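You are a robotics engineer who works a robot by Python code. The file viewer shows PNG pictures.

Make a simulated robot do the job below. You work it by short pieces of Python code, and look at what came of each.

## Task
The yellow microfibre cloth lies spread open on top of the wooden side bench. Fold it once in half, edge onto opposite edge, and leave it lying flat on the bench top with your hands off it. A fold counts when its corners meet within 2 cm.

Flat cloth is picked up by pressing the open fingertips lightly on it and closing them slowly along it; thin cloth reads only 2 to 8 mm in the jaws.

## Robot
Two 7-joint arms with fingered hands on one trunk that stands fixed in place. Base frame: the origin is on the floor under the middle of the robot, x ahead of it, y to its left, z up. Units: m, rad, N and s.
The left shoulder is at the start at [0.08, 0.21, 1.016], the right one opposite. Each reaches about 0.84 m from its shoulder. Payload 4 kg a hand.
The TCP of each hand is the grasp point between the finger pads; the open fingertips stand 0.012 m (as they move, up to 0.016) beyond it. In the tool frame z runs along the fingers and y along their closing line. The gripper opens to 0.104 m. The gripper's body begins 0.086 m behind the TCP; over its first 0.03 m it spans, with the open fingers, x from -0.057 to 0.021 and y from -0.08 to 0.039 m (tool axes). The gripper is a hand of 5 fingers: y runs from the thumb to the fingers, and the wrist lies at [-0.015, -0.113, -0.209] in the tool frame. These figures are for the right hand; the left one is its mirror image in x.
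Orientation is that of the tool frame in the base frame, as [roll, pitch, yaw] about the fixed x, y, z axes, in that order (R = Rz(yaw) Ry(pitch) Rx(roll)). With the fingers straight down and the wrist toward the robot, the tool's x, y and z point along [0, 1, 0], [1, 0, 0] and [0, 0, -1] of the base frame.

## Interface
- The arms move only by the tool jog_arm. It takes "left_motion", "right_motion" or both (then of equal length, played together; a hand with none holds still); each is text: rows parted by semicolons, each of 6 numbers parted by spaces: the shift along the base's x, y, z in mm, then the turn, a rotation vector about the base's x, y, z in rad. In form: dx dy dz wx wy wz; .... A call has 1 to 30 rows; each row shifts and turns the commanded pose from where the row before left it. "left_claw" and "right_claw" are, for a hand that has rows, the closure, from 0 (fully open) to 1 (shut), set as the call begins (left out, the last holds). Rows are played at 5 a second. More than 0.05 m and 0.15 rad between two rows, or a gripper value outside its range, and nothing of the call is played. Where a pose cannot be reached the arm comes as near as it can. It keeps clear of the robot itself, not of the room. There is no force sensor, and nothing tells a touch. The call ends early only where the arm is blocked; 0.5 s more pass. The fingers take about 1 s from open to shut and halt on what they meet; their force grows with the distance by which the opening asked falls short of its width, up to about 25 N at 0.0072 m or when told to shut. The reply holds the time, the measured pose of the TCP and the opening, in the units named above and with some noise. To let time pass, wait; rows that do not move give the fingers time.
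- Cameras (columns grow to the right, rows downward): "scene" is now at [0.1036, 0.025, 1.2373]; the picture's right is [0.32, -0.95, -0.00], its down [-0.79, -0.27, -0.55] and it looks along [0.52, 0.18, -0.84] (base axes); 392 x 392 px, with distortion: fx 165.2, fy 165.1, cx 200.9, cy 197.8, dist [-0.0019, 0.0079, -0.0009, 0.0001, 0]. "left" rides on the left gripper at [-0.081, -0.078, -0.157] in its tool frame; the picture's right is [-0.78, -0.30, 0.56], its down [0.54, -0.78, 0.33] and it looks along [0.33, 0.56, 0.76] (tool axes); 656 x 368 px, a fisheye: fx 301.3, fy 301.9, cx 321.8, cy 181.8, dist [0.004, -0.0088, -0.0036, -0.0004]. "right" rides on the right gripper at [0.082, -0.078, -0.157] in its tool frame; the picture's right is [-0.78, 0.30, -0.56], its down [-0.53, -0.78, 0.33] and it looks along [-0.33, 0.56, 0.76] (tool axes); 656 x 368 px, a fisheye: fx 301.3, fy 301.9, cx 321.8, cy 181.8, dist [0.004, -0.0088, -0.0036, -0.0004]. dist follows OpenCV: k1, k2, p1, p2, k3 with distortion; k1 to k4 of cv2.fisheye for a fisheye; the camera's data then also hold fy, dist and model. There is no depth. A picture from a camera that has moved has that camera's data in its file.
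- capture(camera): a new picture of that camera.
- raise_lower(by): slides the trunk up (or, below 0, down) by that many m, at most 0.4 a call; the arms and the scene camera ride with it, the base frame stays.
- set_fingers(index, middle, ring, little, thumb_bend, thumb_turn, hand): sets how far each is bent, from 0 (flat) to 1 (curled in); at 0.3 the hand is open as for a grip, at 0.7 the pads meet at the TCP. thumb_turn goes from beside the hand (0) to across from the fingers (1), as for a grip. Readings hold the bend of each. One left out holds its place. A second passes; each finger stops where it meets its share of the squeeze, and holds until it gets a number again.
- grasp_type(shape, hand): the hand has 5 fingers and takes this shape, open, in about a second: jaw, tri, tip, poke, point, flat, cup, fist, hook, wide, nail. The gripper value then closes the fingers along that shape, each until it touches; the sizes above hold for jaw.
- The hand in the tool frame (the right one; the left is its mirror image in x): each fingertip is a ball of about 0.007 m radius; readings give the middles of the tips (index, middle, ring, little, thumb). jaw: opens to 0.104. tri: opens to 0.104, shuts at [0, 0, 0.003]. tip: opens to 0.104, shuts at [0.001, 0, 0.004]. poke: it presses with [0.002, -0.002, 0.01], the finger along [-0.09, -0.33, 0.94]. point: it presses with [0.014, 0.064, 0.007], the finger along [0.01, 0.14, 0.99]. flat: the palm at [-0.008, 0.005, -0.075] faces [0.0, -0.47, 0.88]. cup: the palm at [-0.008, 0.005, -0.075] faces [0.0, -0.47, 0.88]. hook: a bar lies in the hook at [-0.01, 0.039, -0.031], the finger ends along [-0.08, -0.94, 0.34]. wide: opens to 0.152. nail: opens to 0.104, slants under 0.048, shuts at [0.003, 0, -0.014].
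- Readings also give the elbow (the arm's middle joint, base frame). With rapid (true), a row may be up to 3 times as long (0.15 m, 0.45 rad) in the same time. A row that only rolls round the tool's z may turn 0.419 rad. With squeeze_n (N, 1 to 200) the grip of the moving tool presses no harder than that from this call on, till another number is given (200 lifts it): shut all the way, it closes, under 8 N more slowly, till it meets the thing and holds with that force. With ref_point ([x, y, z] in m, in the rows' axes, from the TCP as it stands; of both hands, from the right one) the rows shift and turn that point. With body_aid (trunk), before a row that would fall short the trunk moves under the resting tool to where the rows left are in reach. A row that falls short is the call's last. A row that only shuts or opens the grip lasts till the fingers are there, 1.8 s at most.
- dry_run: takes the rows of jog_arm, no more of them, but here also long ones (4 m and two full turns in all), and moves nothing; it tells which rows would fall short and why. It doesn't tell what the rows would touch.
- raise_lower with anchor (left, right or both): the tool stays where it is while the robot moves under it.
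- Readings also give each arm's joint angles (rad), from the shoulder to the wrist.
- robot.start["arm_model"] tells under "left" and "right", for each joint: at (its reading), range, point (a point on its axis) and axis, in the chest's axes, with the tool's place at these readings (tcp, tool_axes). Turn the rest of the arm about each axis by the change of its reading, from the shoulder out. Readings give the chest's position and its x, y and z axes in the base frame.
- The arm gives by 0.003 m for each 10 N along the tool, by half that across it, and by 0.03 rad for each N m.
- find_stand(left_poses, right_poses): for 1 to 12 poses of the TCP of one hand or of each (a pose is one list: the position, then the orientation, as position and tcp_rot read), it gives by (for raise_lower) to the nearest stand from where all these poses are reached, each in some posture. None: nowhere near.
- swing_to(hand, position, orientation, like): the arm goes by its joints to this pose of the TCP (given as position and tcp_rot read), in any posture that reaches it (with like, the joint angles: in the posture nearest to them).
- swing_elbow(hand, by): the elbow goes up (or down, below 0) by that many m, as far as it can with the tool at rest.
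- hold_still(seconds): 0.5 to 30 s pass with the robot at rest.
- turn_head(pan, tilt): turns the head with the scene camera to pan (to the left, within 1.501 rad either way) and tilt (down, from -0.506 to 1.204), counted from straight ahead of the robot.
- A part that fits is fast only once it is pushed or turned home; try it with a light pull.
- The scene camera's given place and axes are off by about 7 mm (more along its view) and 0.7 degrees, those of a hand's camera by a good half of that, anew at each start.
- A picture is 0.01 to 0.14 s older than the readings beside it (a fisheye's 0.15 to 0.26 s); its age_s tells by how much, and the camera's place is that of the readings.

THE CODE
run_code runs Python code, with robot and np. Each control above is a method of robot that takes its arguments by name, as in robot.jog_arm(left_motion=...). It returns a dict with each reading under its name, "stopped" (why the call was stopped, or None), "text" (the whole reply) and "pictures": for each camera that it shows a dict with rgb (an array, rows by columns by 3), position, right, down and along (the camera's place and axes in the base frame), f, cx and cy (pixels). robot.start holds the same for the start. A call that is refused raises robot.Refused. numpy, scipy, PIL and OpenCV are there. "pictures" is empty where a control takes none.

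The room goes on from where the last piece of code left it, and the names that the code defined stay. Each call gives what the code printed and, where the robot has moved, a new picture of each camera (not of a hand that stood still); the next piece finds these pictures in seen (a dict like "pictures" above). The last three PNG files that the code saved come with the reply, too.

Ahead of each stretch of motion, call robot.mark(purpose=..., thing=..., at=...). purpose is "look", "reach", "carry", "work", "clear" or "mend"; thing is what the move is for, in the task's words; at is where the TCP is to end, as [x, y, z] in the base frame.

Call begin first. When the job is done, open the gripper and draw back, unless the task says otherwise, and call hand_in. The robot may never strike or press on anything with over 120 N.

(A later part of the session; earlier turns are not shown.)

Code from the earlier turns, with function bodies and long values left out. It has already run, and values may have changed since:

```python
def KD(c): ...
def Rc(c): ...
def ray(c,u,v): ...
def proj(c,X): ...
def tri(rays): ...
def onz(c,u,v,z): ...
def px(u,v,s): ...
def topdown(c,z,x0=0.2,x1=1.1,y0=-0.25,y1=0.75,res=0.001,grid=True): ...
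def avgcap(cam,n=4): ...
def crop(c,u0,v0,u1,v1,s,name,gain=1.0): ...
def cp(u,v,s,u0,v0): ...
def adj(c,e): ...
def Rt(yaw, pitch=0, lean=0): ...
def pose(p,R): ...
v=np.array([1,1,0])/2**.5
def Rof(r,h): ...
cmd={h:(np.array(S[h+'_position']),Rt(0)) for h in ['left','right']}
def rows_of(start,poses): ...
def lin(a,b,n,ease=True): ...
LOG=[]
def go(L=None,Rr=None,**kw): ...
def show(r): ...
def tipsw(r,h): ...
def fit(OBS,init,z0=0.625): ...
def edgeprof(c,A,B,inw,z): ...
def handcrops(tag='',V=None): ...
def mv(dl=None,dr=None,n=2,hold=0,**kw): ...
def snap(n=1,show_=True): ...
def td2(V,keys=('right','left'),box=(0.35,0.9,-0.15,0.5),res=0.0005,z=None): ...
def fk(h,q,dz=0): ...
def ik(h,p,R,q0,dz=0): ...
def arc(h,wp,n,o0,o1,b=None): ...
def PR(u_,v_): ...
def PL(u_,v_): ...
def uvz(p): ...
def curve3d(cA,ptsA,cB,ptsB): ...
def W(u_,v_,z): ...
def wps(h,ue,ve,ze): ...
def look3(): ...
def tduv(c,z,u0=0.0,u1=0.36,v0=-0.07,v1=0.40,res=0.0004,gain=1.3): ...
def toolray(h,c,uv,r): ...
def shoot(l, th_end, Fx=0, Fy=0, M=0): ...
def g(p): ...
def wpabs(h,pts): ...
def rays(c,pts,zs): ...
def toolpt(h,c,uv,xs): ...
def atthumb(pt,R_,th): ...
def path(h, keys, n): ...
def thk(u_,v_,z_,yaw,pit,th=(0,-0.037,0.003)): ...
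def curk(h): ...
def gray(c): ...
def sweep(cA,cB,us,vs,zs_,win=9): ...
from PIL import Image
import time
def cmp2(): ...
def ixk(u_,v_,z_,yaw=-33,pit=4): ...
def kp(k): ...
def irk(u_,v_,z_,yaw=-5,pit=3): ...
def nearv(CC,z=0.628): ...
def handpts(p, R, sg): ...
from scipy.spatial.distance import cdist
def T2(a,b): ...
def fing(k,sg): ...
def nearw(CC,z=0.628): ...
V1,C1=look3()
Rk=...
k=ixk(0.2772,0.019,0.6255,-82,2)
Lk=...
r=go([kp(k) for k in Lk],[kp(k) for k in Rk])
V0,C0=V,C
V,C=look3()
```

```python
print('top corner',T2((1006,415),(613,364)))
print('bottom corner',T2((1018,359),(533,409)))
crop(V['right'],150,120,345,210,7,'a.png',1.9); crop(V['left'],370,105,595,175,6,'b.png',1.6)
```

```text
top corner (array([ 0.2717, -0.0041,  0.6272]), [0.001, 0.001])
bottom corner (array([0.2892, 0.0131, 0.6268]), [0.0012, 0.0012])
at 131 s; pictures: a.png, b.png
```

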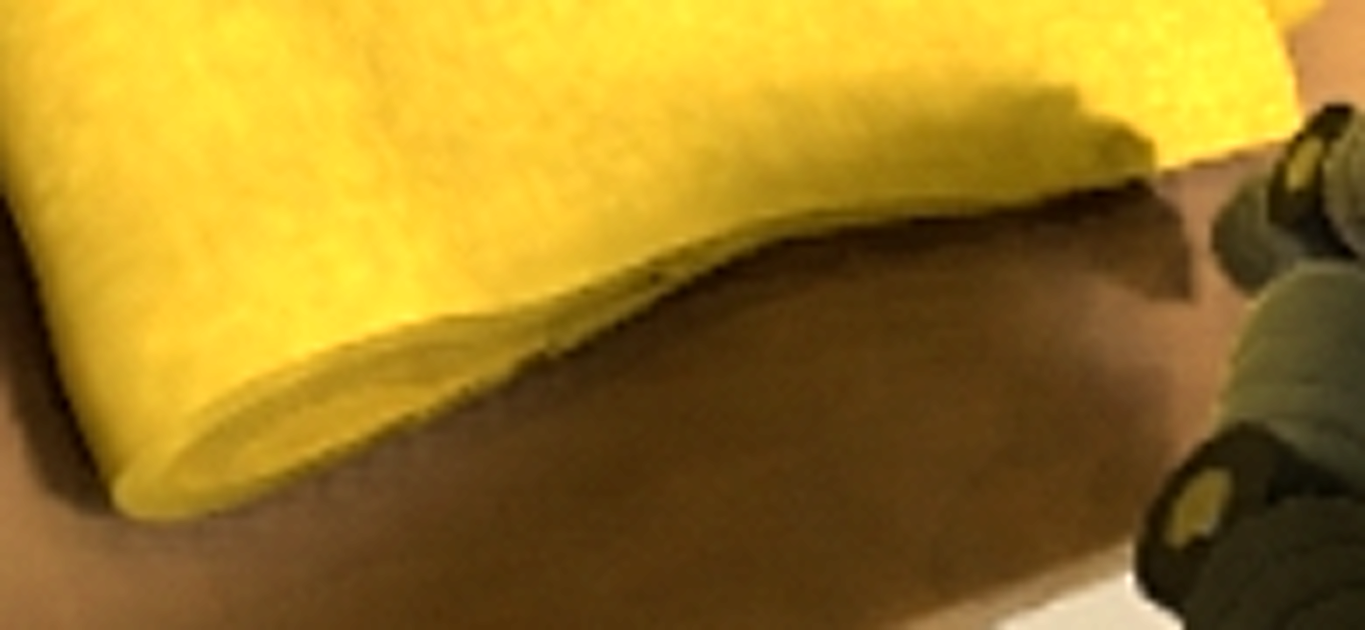

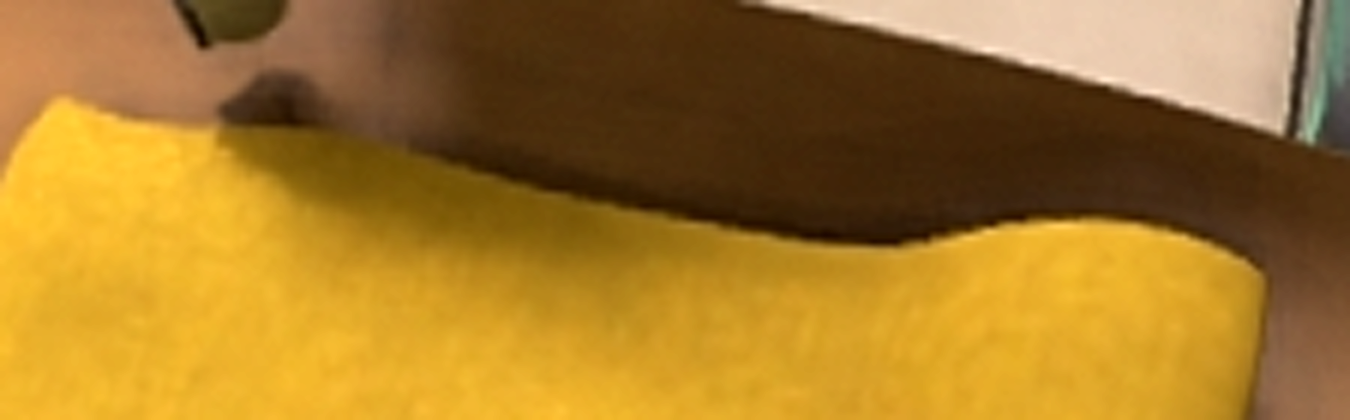

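```python
A=[cp(x,y,7,150,120) for x,y in [(160,445),(200,410),(300,355),(400,322),(500,310),(600,272),(700,240),(800,212),(900,198),(1000,190),(1100,178),(1200,160)]]
B=[cp(x,y,6,370,105) for x,y in [(65,97),(130,122),(220,127),(330,132),(450,165),(600,203),(750,235),(880,250),(950,240),(1030,222),(1100,219),(1180,232),(1240,255),(1265,275)]]
curve3d(C['right'],A,C['left'],B)
print('lower rim'); rays(C['right'],[cp(x,y,7,150,120) for x,y in [(180,518),(300,470),(430,418),(550,355),(680,285),(780,245)]],[0.621,0.6235])
print('fold');rays(C['right'],[cp(113,495,7,150,120)],[0.628,0.631])
print(uvz(C['right']['position']),uvz(C['left']['position']))
```

```text
[[0.131, -0.015, 0.638]]
[[0.134, -0.014, 0.64]]
[[0.142, -0.012, 0.642]]
[[0.152, -0.011, 0.64]]
[[0.165, -0.008, 0.632]]
[[0.176, -0.006, 0.63]]
[[0.188, -0.005, 0.63]]
[[0.199, -0.004, 0.631]]
[[0.211, -0.005, 0.63]]
[[0.224, -0.006, 0.629]]
[[0.24, -0.006, 0.627]]
[[0.26, -0.004, 0.623]]
lower rim
   [[0.136, -0.015, 0.621], [0.135, -0.016, 0.624]]
   [[0.147, -0.014, 0.621], [0.146, -0.015, 0.624]]
   [[0.16, -0.012, 0.621], [0.159, -0.013, 0.624]]
   [[0.174, -0.009, 0.621], [0.172, -0.01, 0.624]]
   [[0.19, -0.005, 0.621], [0.188, -0.006, 0.624]]
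   [[0.202, -0.003, 0.621], [0.2, -0.004, 0.624]]
fold
   [[0.129, -0.014, 0.628], [0.128, -0.015, 0.631]]
[ 0.0853 -0.0685  0.7795] [0.139  0.0759 0.8006]
at 131 s; pictures: none, as the robot has not moved
```

```python
rl=LOG[-1]; pRr=np.array(rl['right_position']); RRr=Rof(rl,'right')
K=[]
for a,b in (((1012,505),(800,200)),((965,580),(905,172)),((1093,585),(802,113)),((995,458),(697,313))):
    X,e=tri([ray(C['right'],*PR(*a)),ray(C['left'],*PL(*b))]); t=RRr.T@(X-pRr); print(t.round(4),e); K.append(t)
K=np.array(K[:3])
for yaw,pit in ((20,12),(20,18),(30,20)):
    p,R=kp(irk(0.153,-0.008,0.6285,yaw,pit)); print(yaw,pit,[uvz(p+R@k).round(3).tolist() for k in K],'cam',uvz(p+R@np.array([0.082,-0.078,-0.157])).round(3))
keysR=[curk('right'),irk(0.225,-0.026,0.646,2,9),irk(0.175,-0.030,0.645,17,15),irk(0.153,-0.027,0.635,20,16)]
Rp=path('right',keysR,9)
keysL=[curk('left'),ixk(0.285,0.025,0.654,-82,2),ixk(0.266,0.005,0.648,-82,2),ixk(0.262,0.001,0.641,-82,2)]
Lp=[cmd['left']]*2+path('left',keysL,7)
print([round(cdist(handpts(*a,-1),handpts(*b,1)).min(),3) for a,b in zip(Lp,Rp)])
print(robot.dry_run(left_motion=rows_of(cmd['left'],Lp+[kp(ixk(0.295,0.003,0.627,-82,2))]),right_motion=rows_of(cmd['right'],Rp+[kp(irk(0.153,-0.006,0.627,20,16))]))['text'])
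```

```text
[ 0.0187  0.0316 -0.0254] [0.0007, 0.0007]
[ 0.0236  0.0084 -0.0277] [0.0005, 0.0005]
[-0.0015  0.0221 -0.0312] [0.001, 0.001]
[0.015  0.0624 0.0011] [0.0011, 0.0011]
20 12 [[0.134, -0.039, 0.647], [0.12, -0.058, 0.644], [0.148, -0.057, 0.65]] cam [ 0.019 -0.134  0.753]
20 18 [[0.133, -0.04, 0.643], [0.119, -0.059, 0.638], [0.147, -0.059, 0.646]] cam [ 0.014 -0.145  0.734]
30 20 [[0.139, -0.044, 0.642], [0.128, -0.064, 0.636], [0.155, -0.059, 0.644]] cam [ 0.039 -0.17   0.728]
[np.float64(0.074), np.float64(0.08), np.float64(0.082), np.float64(0.083), np.float64(0.083), np.float64(0.082), np.float64(0.079), np.float64(0.078), np.float64(0.078)]
every row is in reach
left fingertips at the last pose, as now bent (base frame): [[0.608, -0.033, 0.629], [0.622, 0.04, 0.684], [0.635, 0.045, 0.69], [0.648, 0.046, 0.693], [0.599, -0.002, 0.655]]
right fingertips at the last pose, as now bent (base frame): [[0.499, 0.06, 0.626], [0.43, 0.009, 0.662], [0.432, -0.006, 0.667], [0.434, -0.018, 0.671], [0.463, 0.05, 0.644]]
at 131 s; pictures: scene
```

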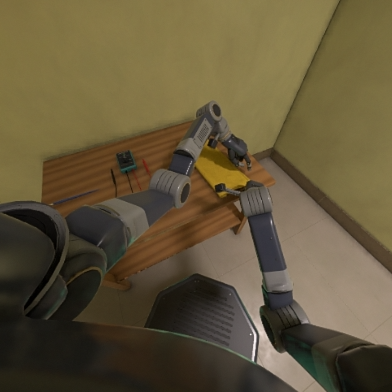

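```python
keysR=[curk('right'),irk(0.225,-0.026,0.646,2,10),irk(0.175,-0.031,0.645,17,18),irk(0.153,-0.028,0.635,20,20)]
Rp=path('right',keysR,9)
robot.mark(purpose='mend',thing='yellow microfibre cloth',at=Rp[-1][0].tolist())
r=go(Lp,Rp)
print([uvz(p).round(4).tolist() for p in tipsw(r,'right')][0])
print([uvz(p).round(4).tolist() for p in tipsw(r,'left')][0])
V0,C0=V,C
V,C=look3()
Image.fromarray(np.vstack([nearw(C0),nearw(C)])).save('c.png')
```

```text
t 133.6 stopped None chest [0.0018, -0.0002, 0.9608]
left [0.5876 0.0506 0.6413] err [ 0.1917 -1.5886  2.4987] rot err [-0.0027 -0.0004  0.0024] w 0.0 elbow [0.2974, 0.1918, 0.7523] q [-0.086, 0.883, 0.026, 0.939, 0.648, -1.637, -1.257]
   tips tool [[-0.0143, 0.0622, 0.0], [0.0097, -0.0063, -0.0565], [0.024, -0.0095, -0.0628], [-0.0186, 0.0309, -0.0278]] z [0.6436 0.6975 0.7037 0.6702] bend [0.29, 1.0, 1.0, 1.0, 0.99, 0.87]
right [0.4306 0.0093 0.6143] err [-3.2536 -1.5545  0.8473] rot err [ 0.0018 -0.002   0.0011] w 0.0 elbow [0.0446, -0.2343, 0.6615] q [-0.511, -0.077, -0.141, 1.957, -0.328, -0.927, 0.36]
   tips tool [[0.014, 0.0613, 0.0012], [-0.0103, -0.0065, -0.0571], [-0.0248, -0.0096, -0.0621], [0.0169, 0.0315, -0.0273]] z [0.6343 0.6657 0.6693 0.6508] bend [0.29, 1.0, 1.0, 1.0, 0.99, 0.87]
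[0.1514, -0.0326, 0.6343]
[0.2626, 0.0004, 0.6436]
at 134 s; pictures: scene, right, left, a.png, b.png, c.png
```

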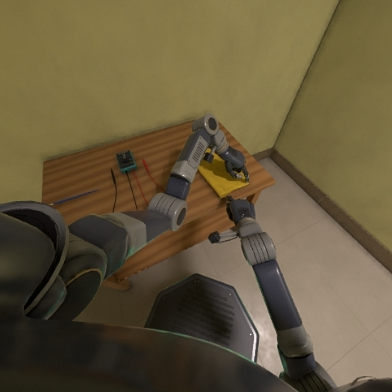

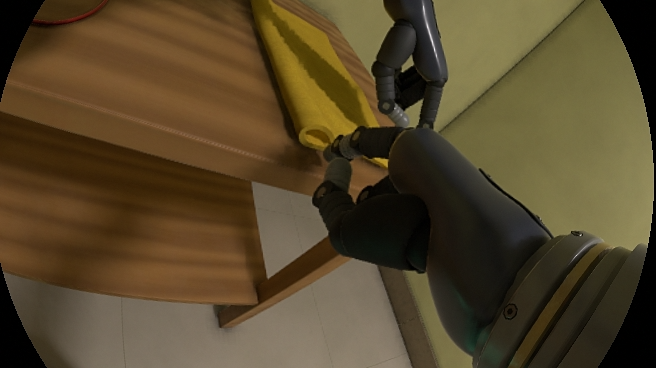

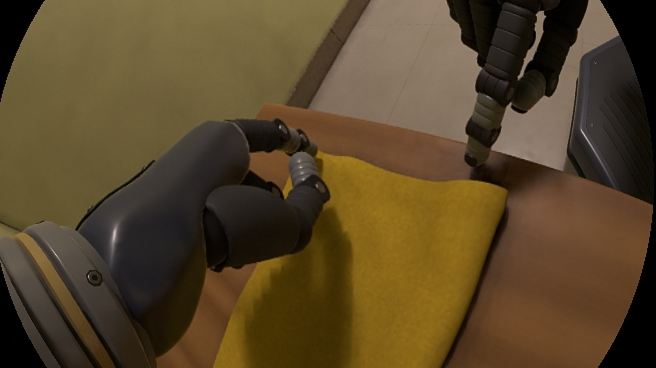

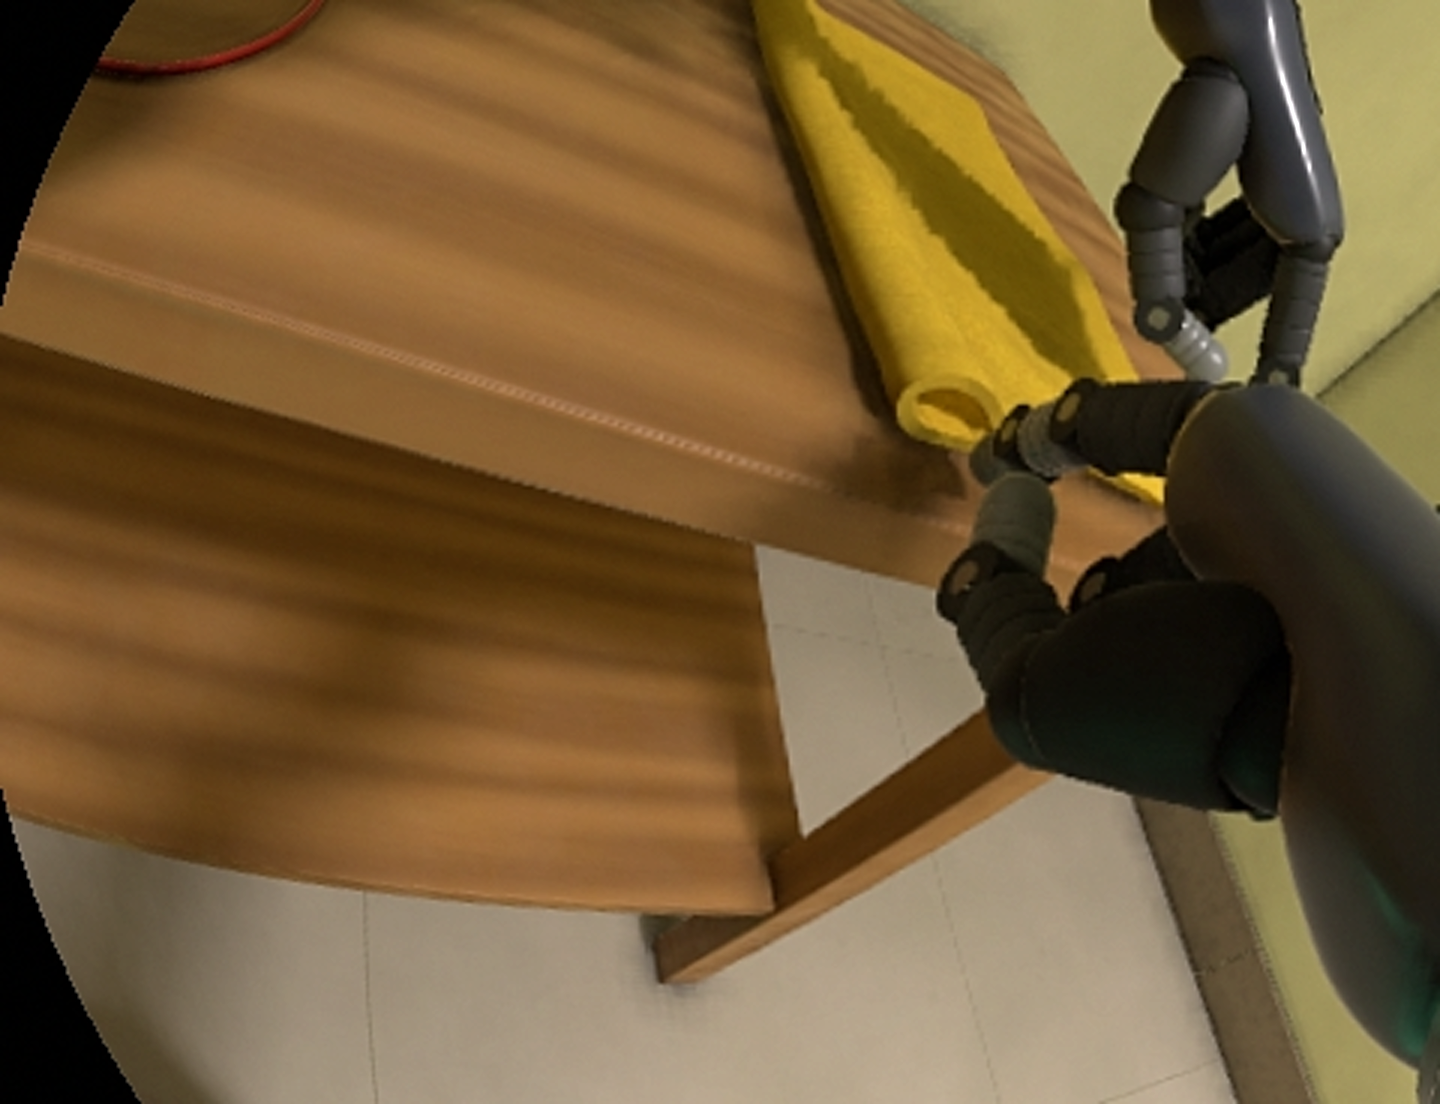

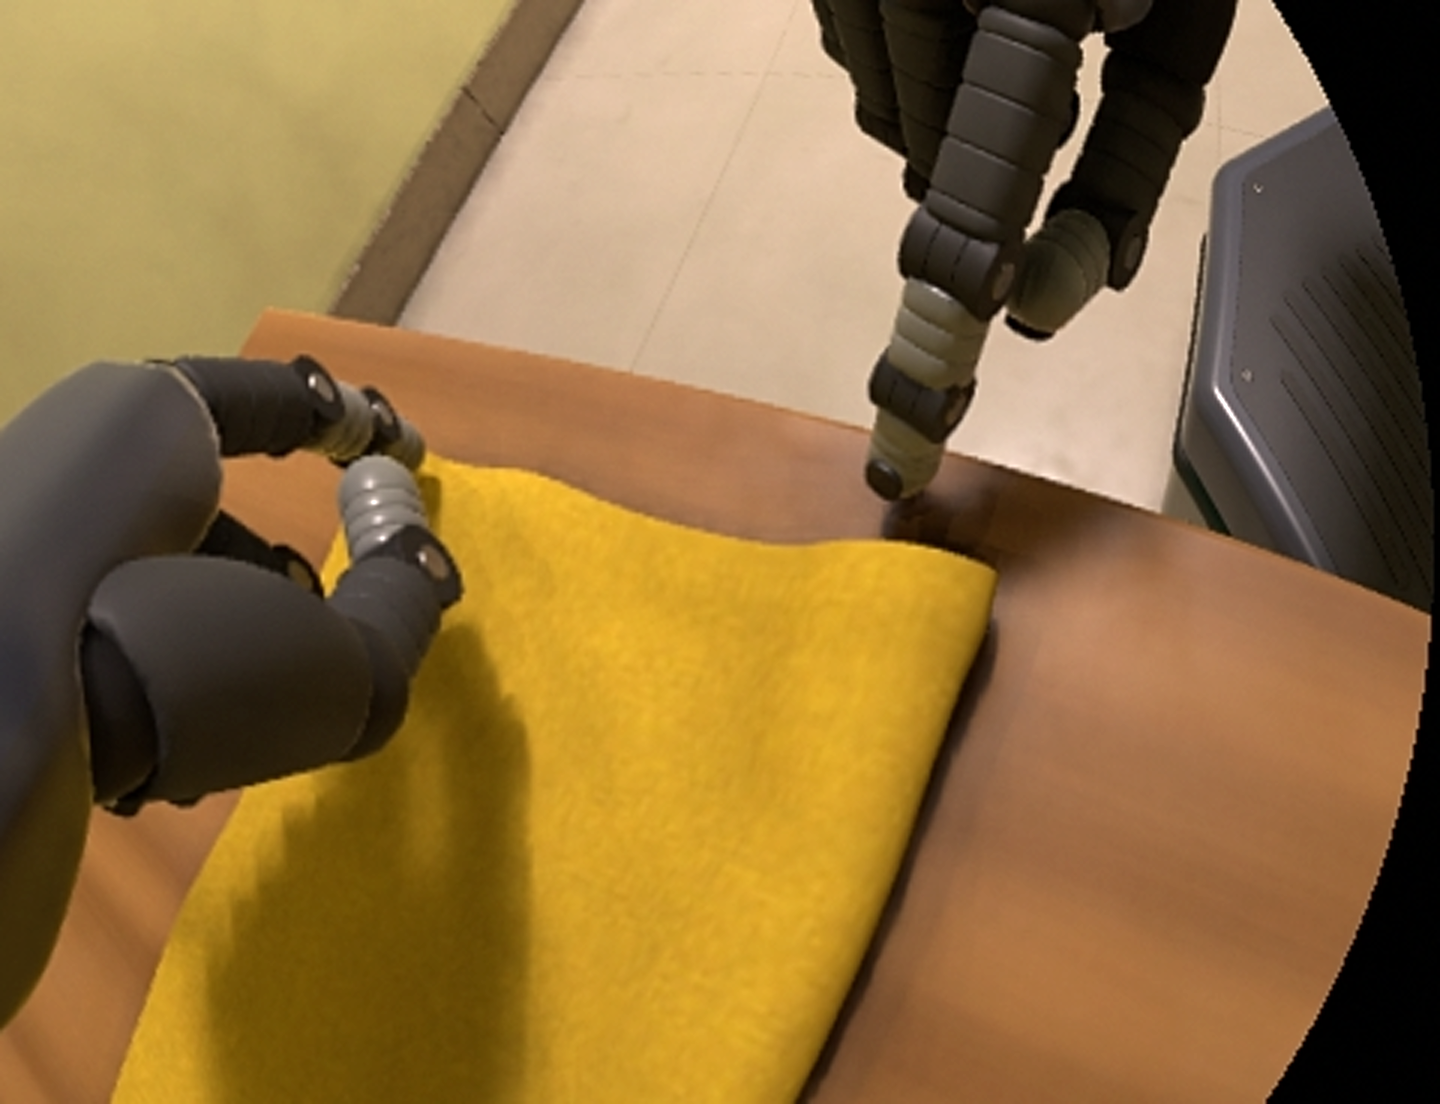

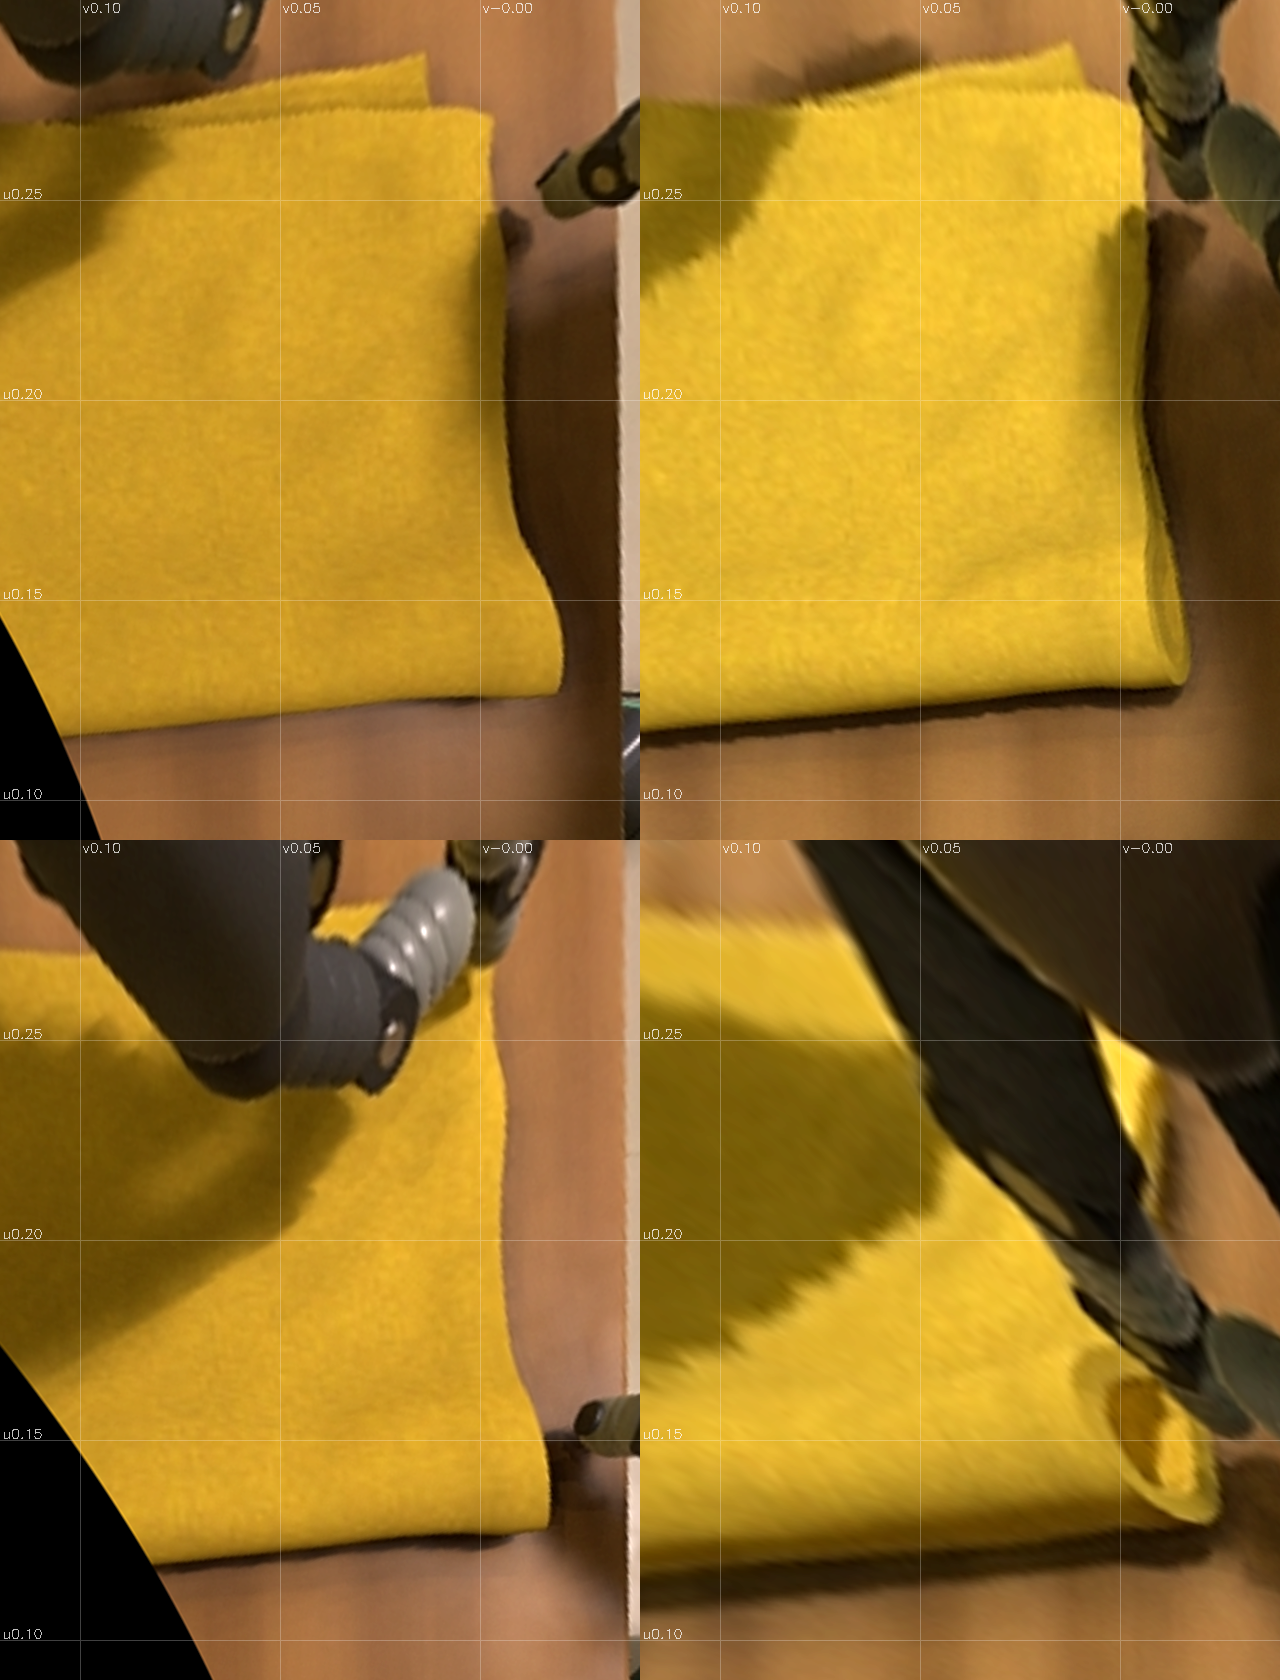

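```python
crop(V['right'],290,112,360,172,16,'a.png',1.7)
print('R tip',T2((995,460),(903,468)))
print('fold',T2((897,410),(997,572)))
rays(C['left'],[PL(903,468)],[0.6343])
rays(C['right'],[PR(995,460)],[0.6343])
rays(C['right'],[PR(915,437),PR(945,446),PR(970,452)],[0.621,0.6225])
def onv(c,p_,vv):
    o,d=ray(c,*p_); t=(vv-uvz(o)[1])/(d@v); return uvz(o+t*d).round(4)
for p_ in [(897,410),(917,405),(940,373),(945,388),(975,385),(985,410),(1000,410),(965,432),(945,425),(945,446)]: print(p_,onv(C['right'],PR(*p_),-0.013))
print('L tip'); rays(C['left'],[PL(402,445)],[0.6436]); rays(C['left'],[PL(427,452),PL(470,465),PL(520,468)],[0.6245,0.628])
```

```text
R tip (array([ 0.1521, -0.0293,  0.6335]), [0.0014, 0.0014])
fold (array([ 0.1288, -0.0171,  0.6282]), [0.0009, 0.0009])
   [[0.151, -0.028, 0.634]]
   [[0.153, -0.03, 0.634]]
   [[0.142, -0.015, 0.621], [0.14, -0.017, 0.622]]
   [[0.152, -0.014, 0.621], [0.15, -0.016, 0.622]]
   [[0.162, -0.012, 0.621], [0.16, -0.014, 0.622]]
(897, 410) [ 0.1331 -0.013   0.6254]
(917, 405) [ 0.1367 -0.013   0.6291]
(940, 373) [ 0.1352 -0.013   0.6404]
(945, 388) [ 0.1396 -0.013   0.637 ]
(975, 385) [ 0.1461 -0.013   0.6413]
(985, 410) [ 0.1544 -0.013   0.6357]
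(1000, 410) [ 0.1582 -0.013   0.6376]
(965, 432) [ 0.1549 -0.013   0.6269]
(945, 425) [ 0.1481 -0.013   0.6266]
(945, 446) [ 0.1532 -0.013   0.6203]
L tip
   [[0.261, 0.001, 0.644]]
   [[0.272, -0.004, 0.624], [0.268, -0.003, 0.628]]
   [[0.256, -0.004, 0.624], [0.253, -0.003, 0.628]]
   [[0.241, -0.007, 0.624], [0.238, -0.006, 0.628]]
at 134 s; pictures: a.png
```

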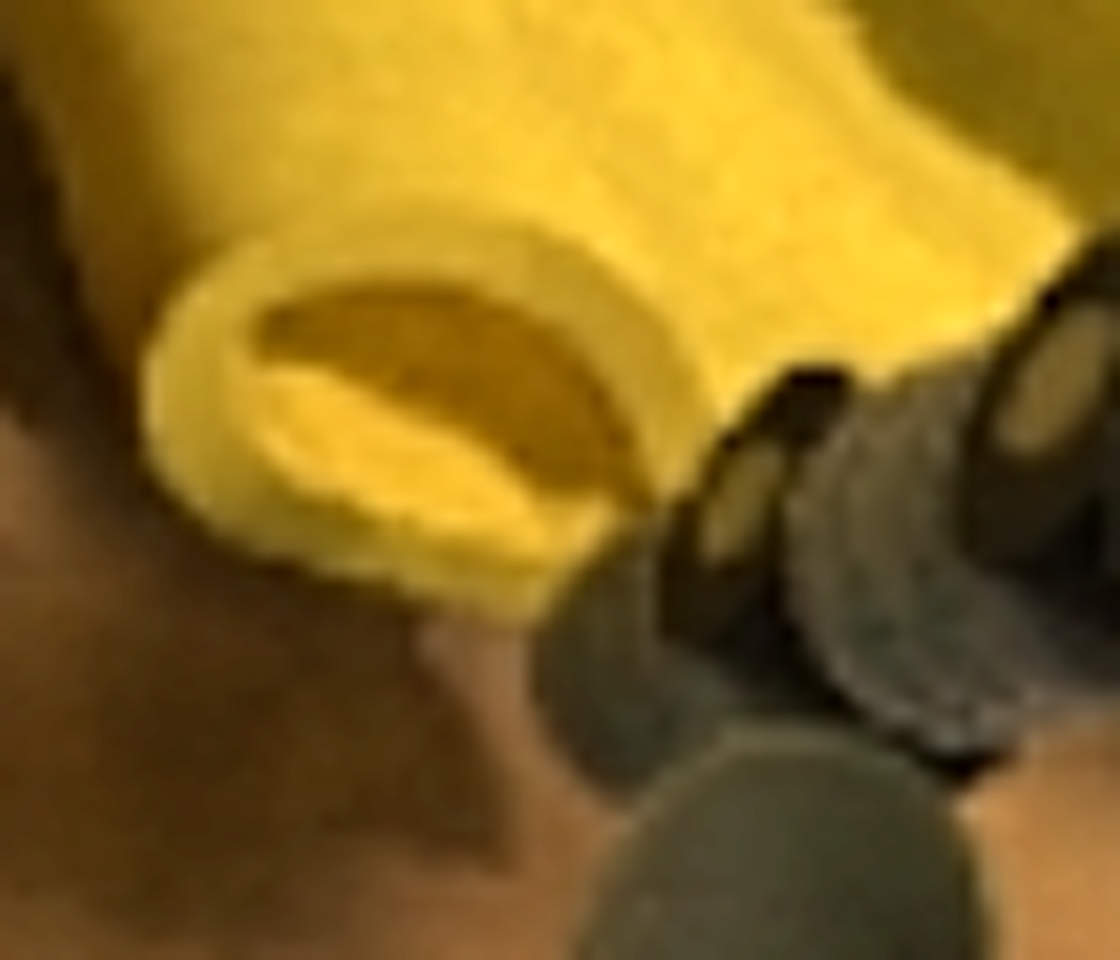

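```python
Rk=[irk(0.151,-0.023,0.6338,20,20),irk(0.150,-0.017,0.6332,20,20),irk(0.150,-0.012,0.633,20,20),irk(0.150,-0.008,0.6328,20,20),irk(0.150,-0.0065,0.631,20,20),irk(0.150,-0.0065,0.6285,20,20),irk(0.150,-0.0065,0.6268,20,20)]
Lk=[ixk(0.262,0.001,z,-82,2) for z in (0.639,0.636,0.633,0.630,0.6275,0.6258,0.6258)]
robot.mark(purpose='mend',thing='yellow microfibre cloth',at=kp(Rk[-1])[0].tolist())
r=go([kp(k) for k in Lk],[kp(k) for k in Rk])
print([uvz(p).round(4).tolist() for p in tipsw(r,'right')][0])
print([uvz(p).round(4).tolist() for p in tipsw(r,'left')][0])
V0,C0=V,C
V,C=look3()
crop(V['right'],280,102,370,182,12,'c.png',1.7)
```

```text
t 135.4 stopped None chest [0.0013, -0.0002, 0.9596]
left [0.5882 0.052  0.6272] err [ 0.7917 -0.1886  3.5987] rot err [-0.0068  0.0001  0.0014] w 0.0 elbow [0.2929, 0.189, 0.7503] q [-0.084, 0.871, 0.028, 0.908, 0.651, -1.604, -1.286]
   tips tool [[-0.0147, 0.0628, -0.0002], [0.0097, -0.0063, -0.0565], [0.024, -0.0095, -0.0628], [-0.0186, 0.0309, -0.0278]] z [0.63   0.6834 0.6895 0.6563] bend [0.29, 1.0, 1.0, 1.0, 0.99, 0.87]
right [0.4462 0.0291 0.6054] err [-0.7351  0.9214  0.1473] rot err [ 0.0041 -0.0055 -0.0019] w 0.0 elbow [0.0593, -0.2258, 0.6603] q [-0.52, -0.012, -0.157, 1.869, -0.354, -0.909, 0.405]
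   tips tool [[0.0145, 0.064, 0.0002], [-0.0103, -0.0065, -0.0571], [-0.0248, -0.0096, -0.0621], [0.0169, 0.0315, -0.0273]] z [0.6275 0.6566 0.6602 0.642 ] bend [0.28, 1.0, 1.0, 1.0, 0.99, 0.87]
[0.1491, -0.0055, 0.6275]
[0.2622, 0.0011, 0.63]
at 135 s; pictures: scene, right, left, a.png, b.png, c.png
```

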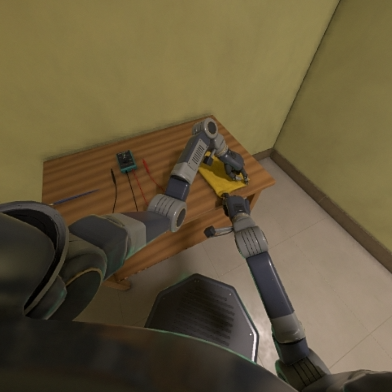

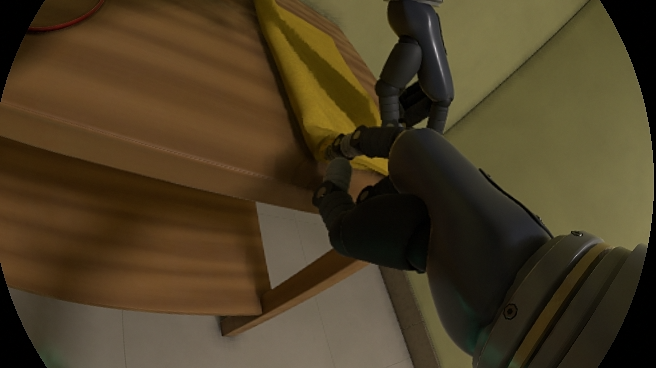

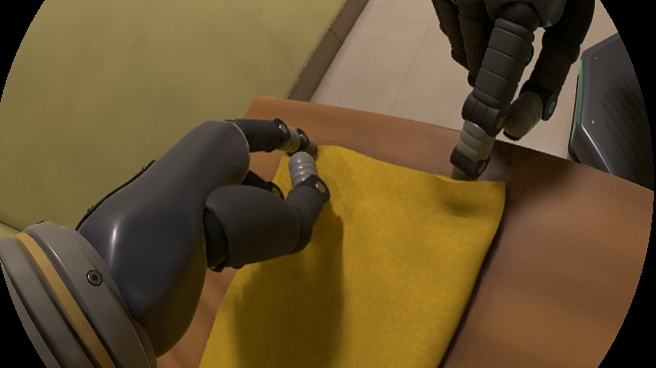

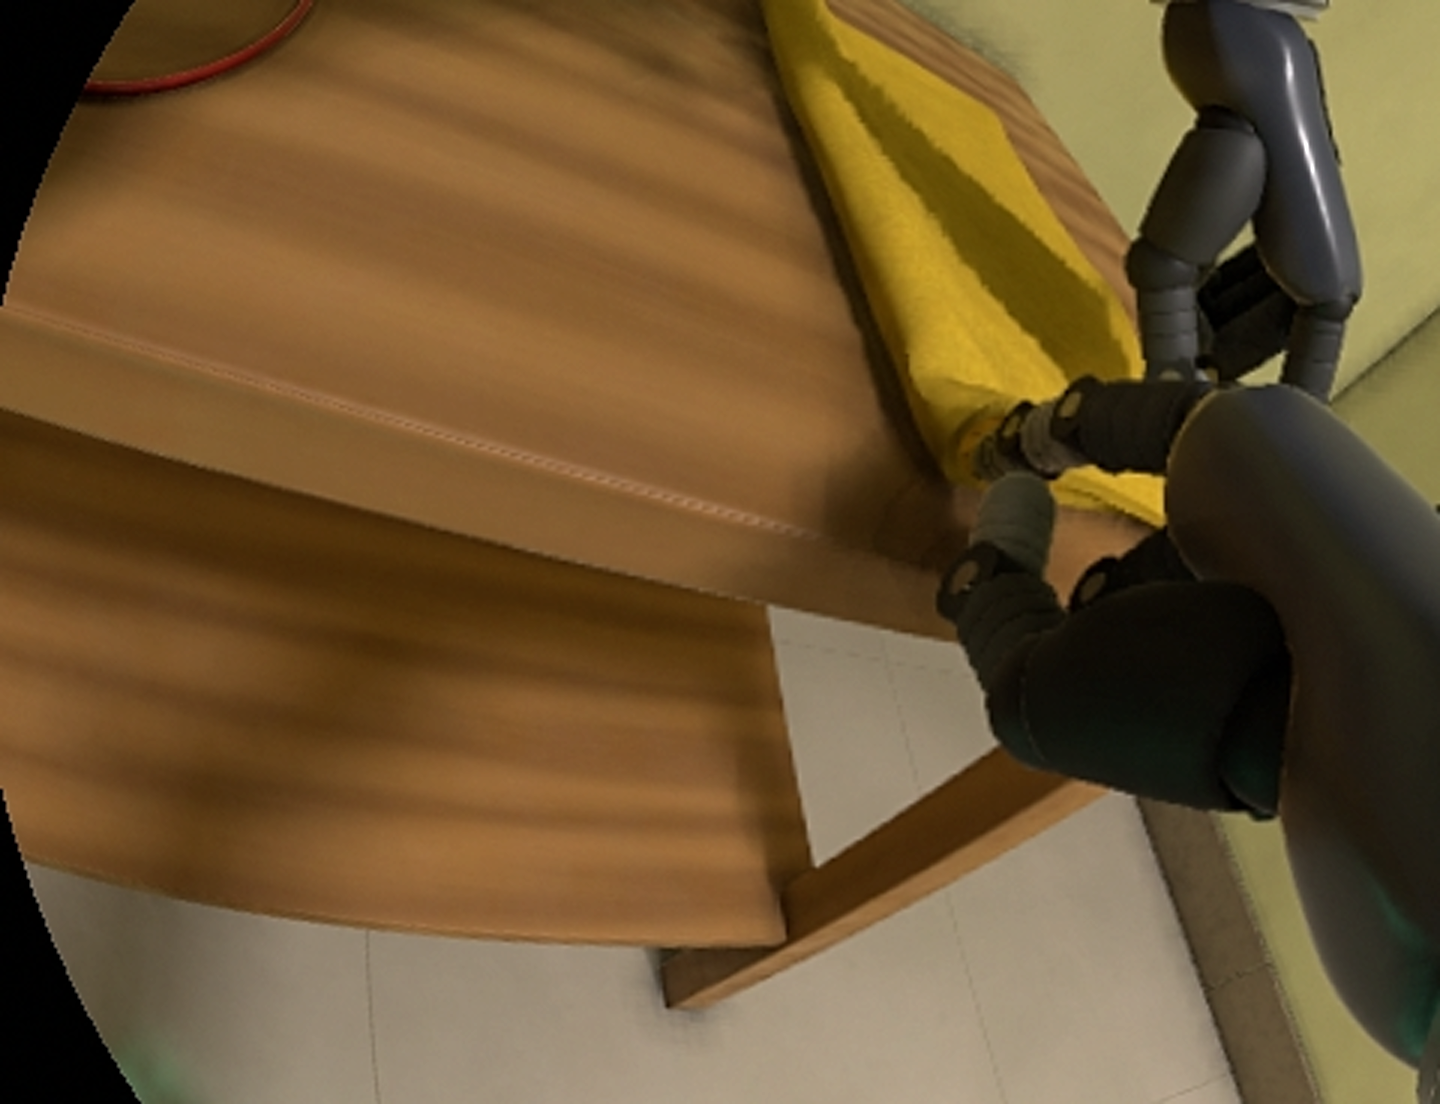

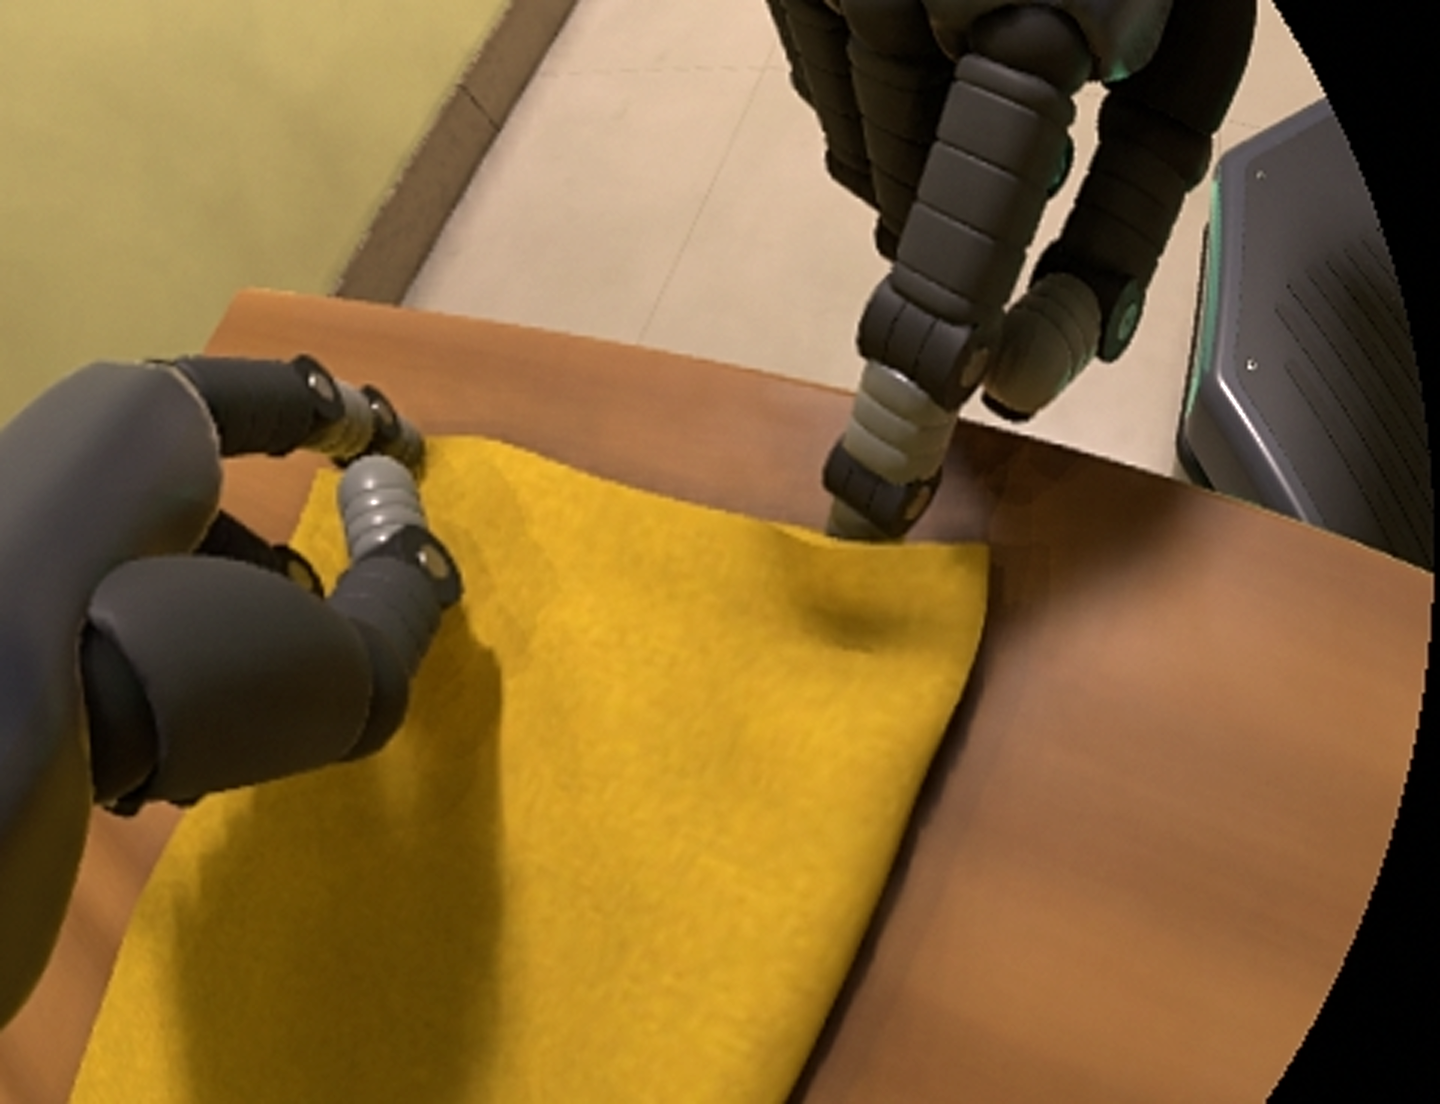

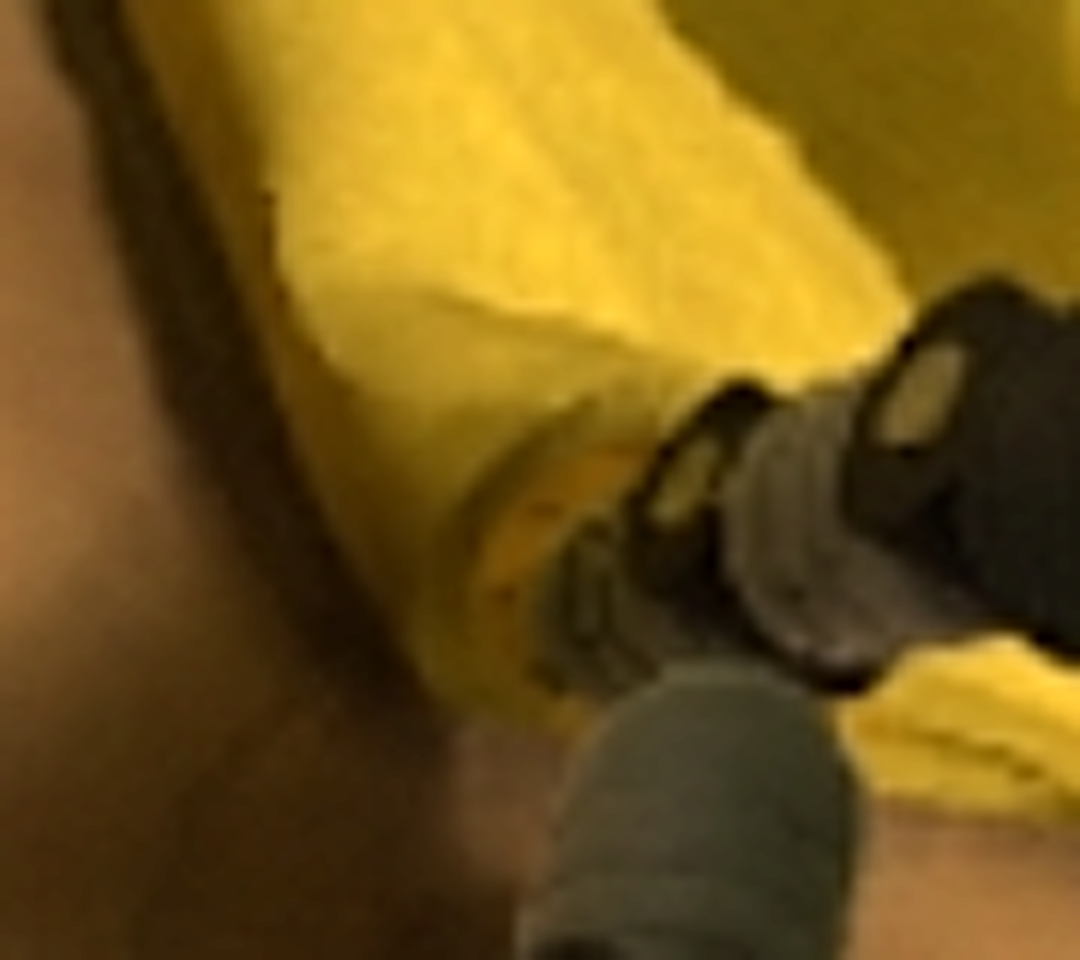

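```python
Lk=[ixk(0.262,0.001,0.6255,-82,2)]+[ixk(0.262+0.00267*i,0.001+0.0002*i,0.6255,-82,2) for i in range(1,7)]
Rk=[irk(0.150,-0.0065,0.6255,20,20)]*len(Lk)
robot.mark(purpose='mend',thing='yellow microfibre cloth',at=kp(Lk[-1])[0].tolist())
r=go([kp(k) for k in Lk],[kp(k) for k in Rk])
print([uvz(p).round(4).tolist() for p in tipsw(r,'right')][0])
print([uvz(p).round(4).tolist() for p in tipsw(r,'left')][0])
V0,C0=V,C
V,C=look3()
def lw(CC): return tduv(CC['left'],0.628,u0=0.09,u1=0.32,v0=-0.04,v1=0.17,res=0.0003,gain=1.4)
Image.fromarray(np.hstack([lw(C0),lw(C)])).save('c.png')
```

```text
t 137.3 stopped None chest [0.0012, -0.0002, 0.9596]
left [0.5993 0.0409 0.6262] err [-0.2847 -0.8093  2.8987] rot err [-0.0068  0.0001  0.0004] w 0.0 elbow [0.3022, 0.1872, 0.7612] q [-0.099, 0.916, 0.024, 0.827, 0.648, -1.567, -1.293]
   tips tool [[-0.0137, 0.0628, -0.0002], [0.0097, -0.0063, -0.0565], [0.024, -0.0095, -0.0628], [-0.0186, 0.0309, -0.0278]] z [0.629  0.6824 0.6885 0.6553] bend [0.29, 1.0, 1.0, 1.0, 0.99, 0.87]
right [0.4463 0.0291 0.6052] err [-0.6351  0.9214  1.2473] rot err [ 0.0074 -0.0117 -0.0019] w 0.0 elbow [0.0586, -0.2246, 0.6602] q [-0.52, -0.017, -0.157, 1.869, -0.358, -0.897, 0.41]
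   tips tool [[0.0142, 0.0626, -0.0003], [-0.0103, -0.0065, -0.0571], [-0.0248, -0.0096, -0.0621], [0.0169, 0.0315, -0.0273]] z [0.6277 0.6563 0.6598 0.6419] bend [0.28, 1.0, 1.0, 1.0, 0.99, 0.87]
[0.1487, -0.0071, 0.6277]
[0.2785, 0.0019, 0.629]
at 137 s; pictures: scene, left, a.png, b.png, c.png
```

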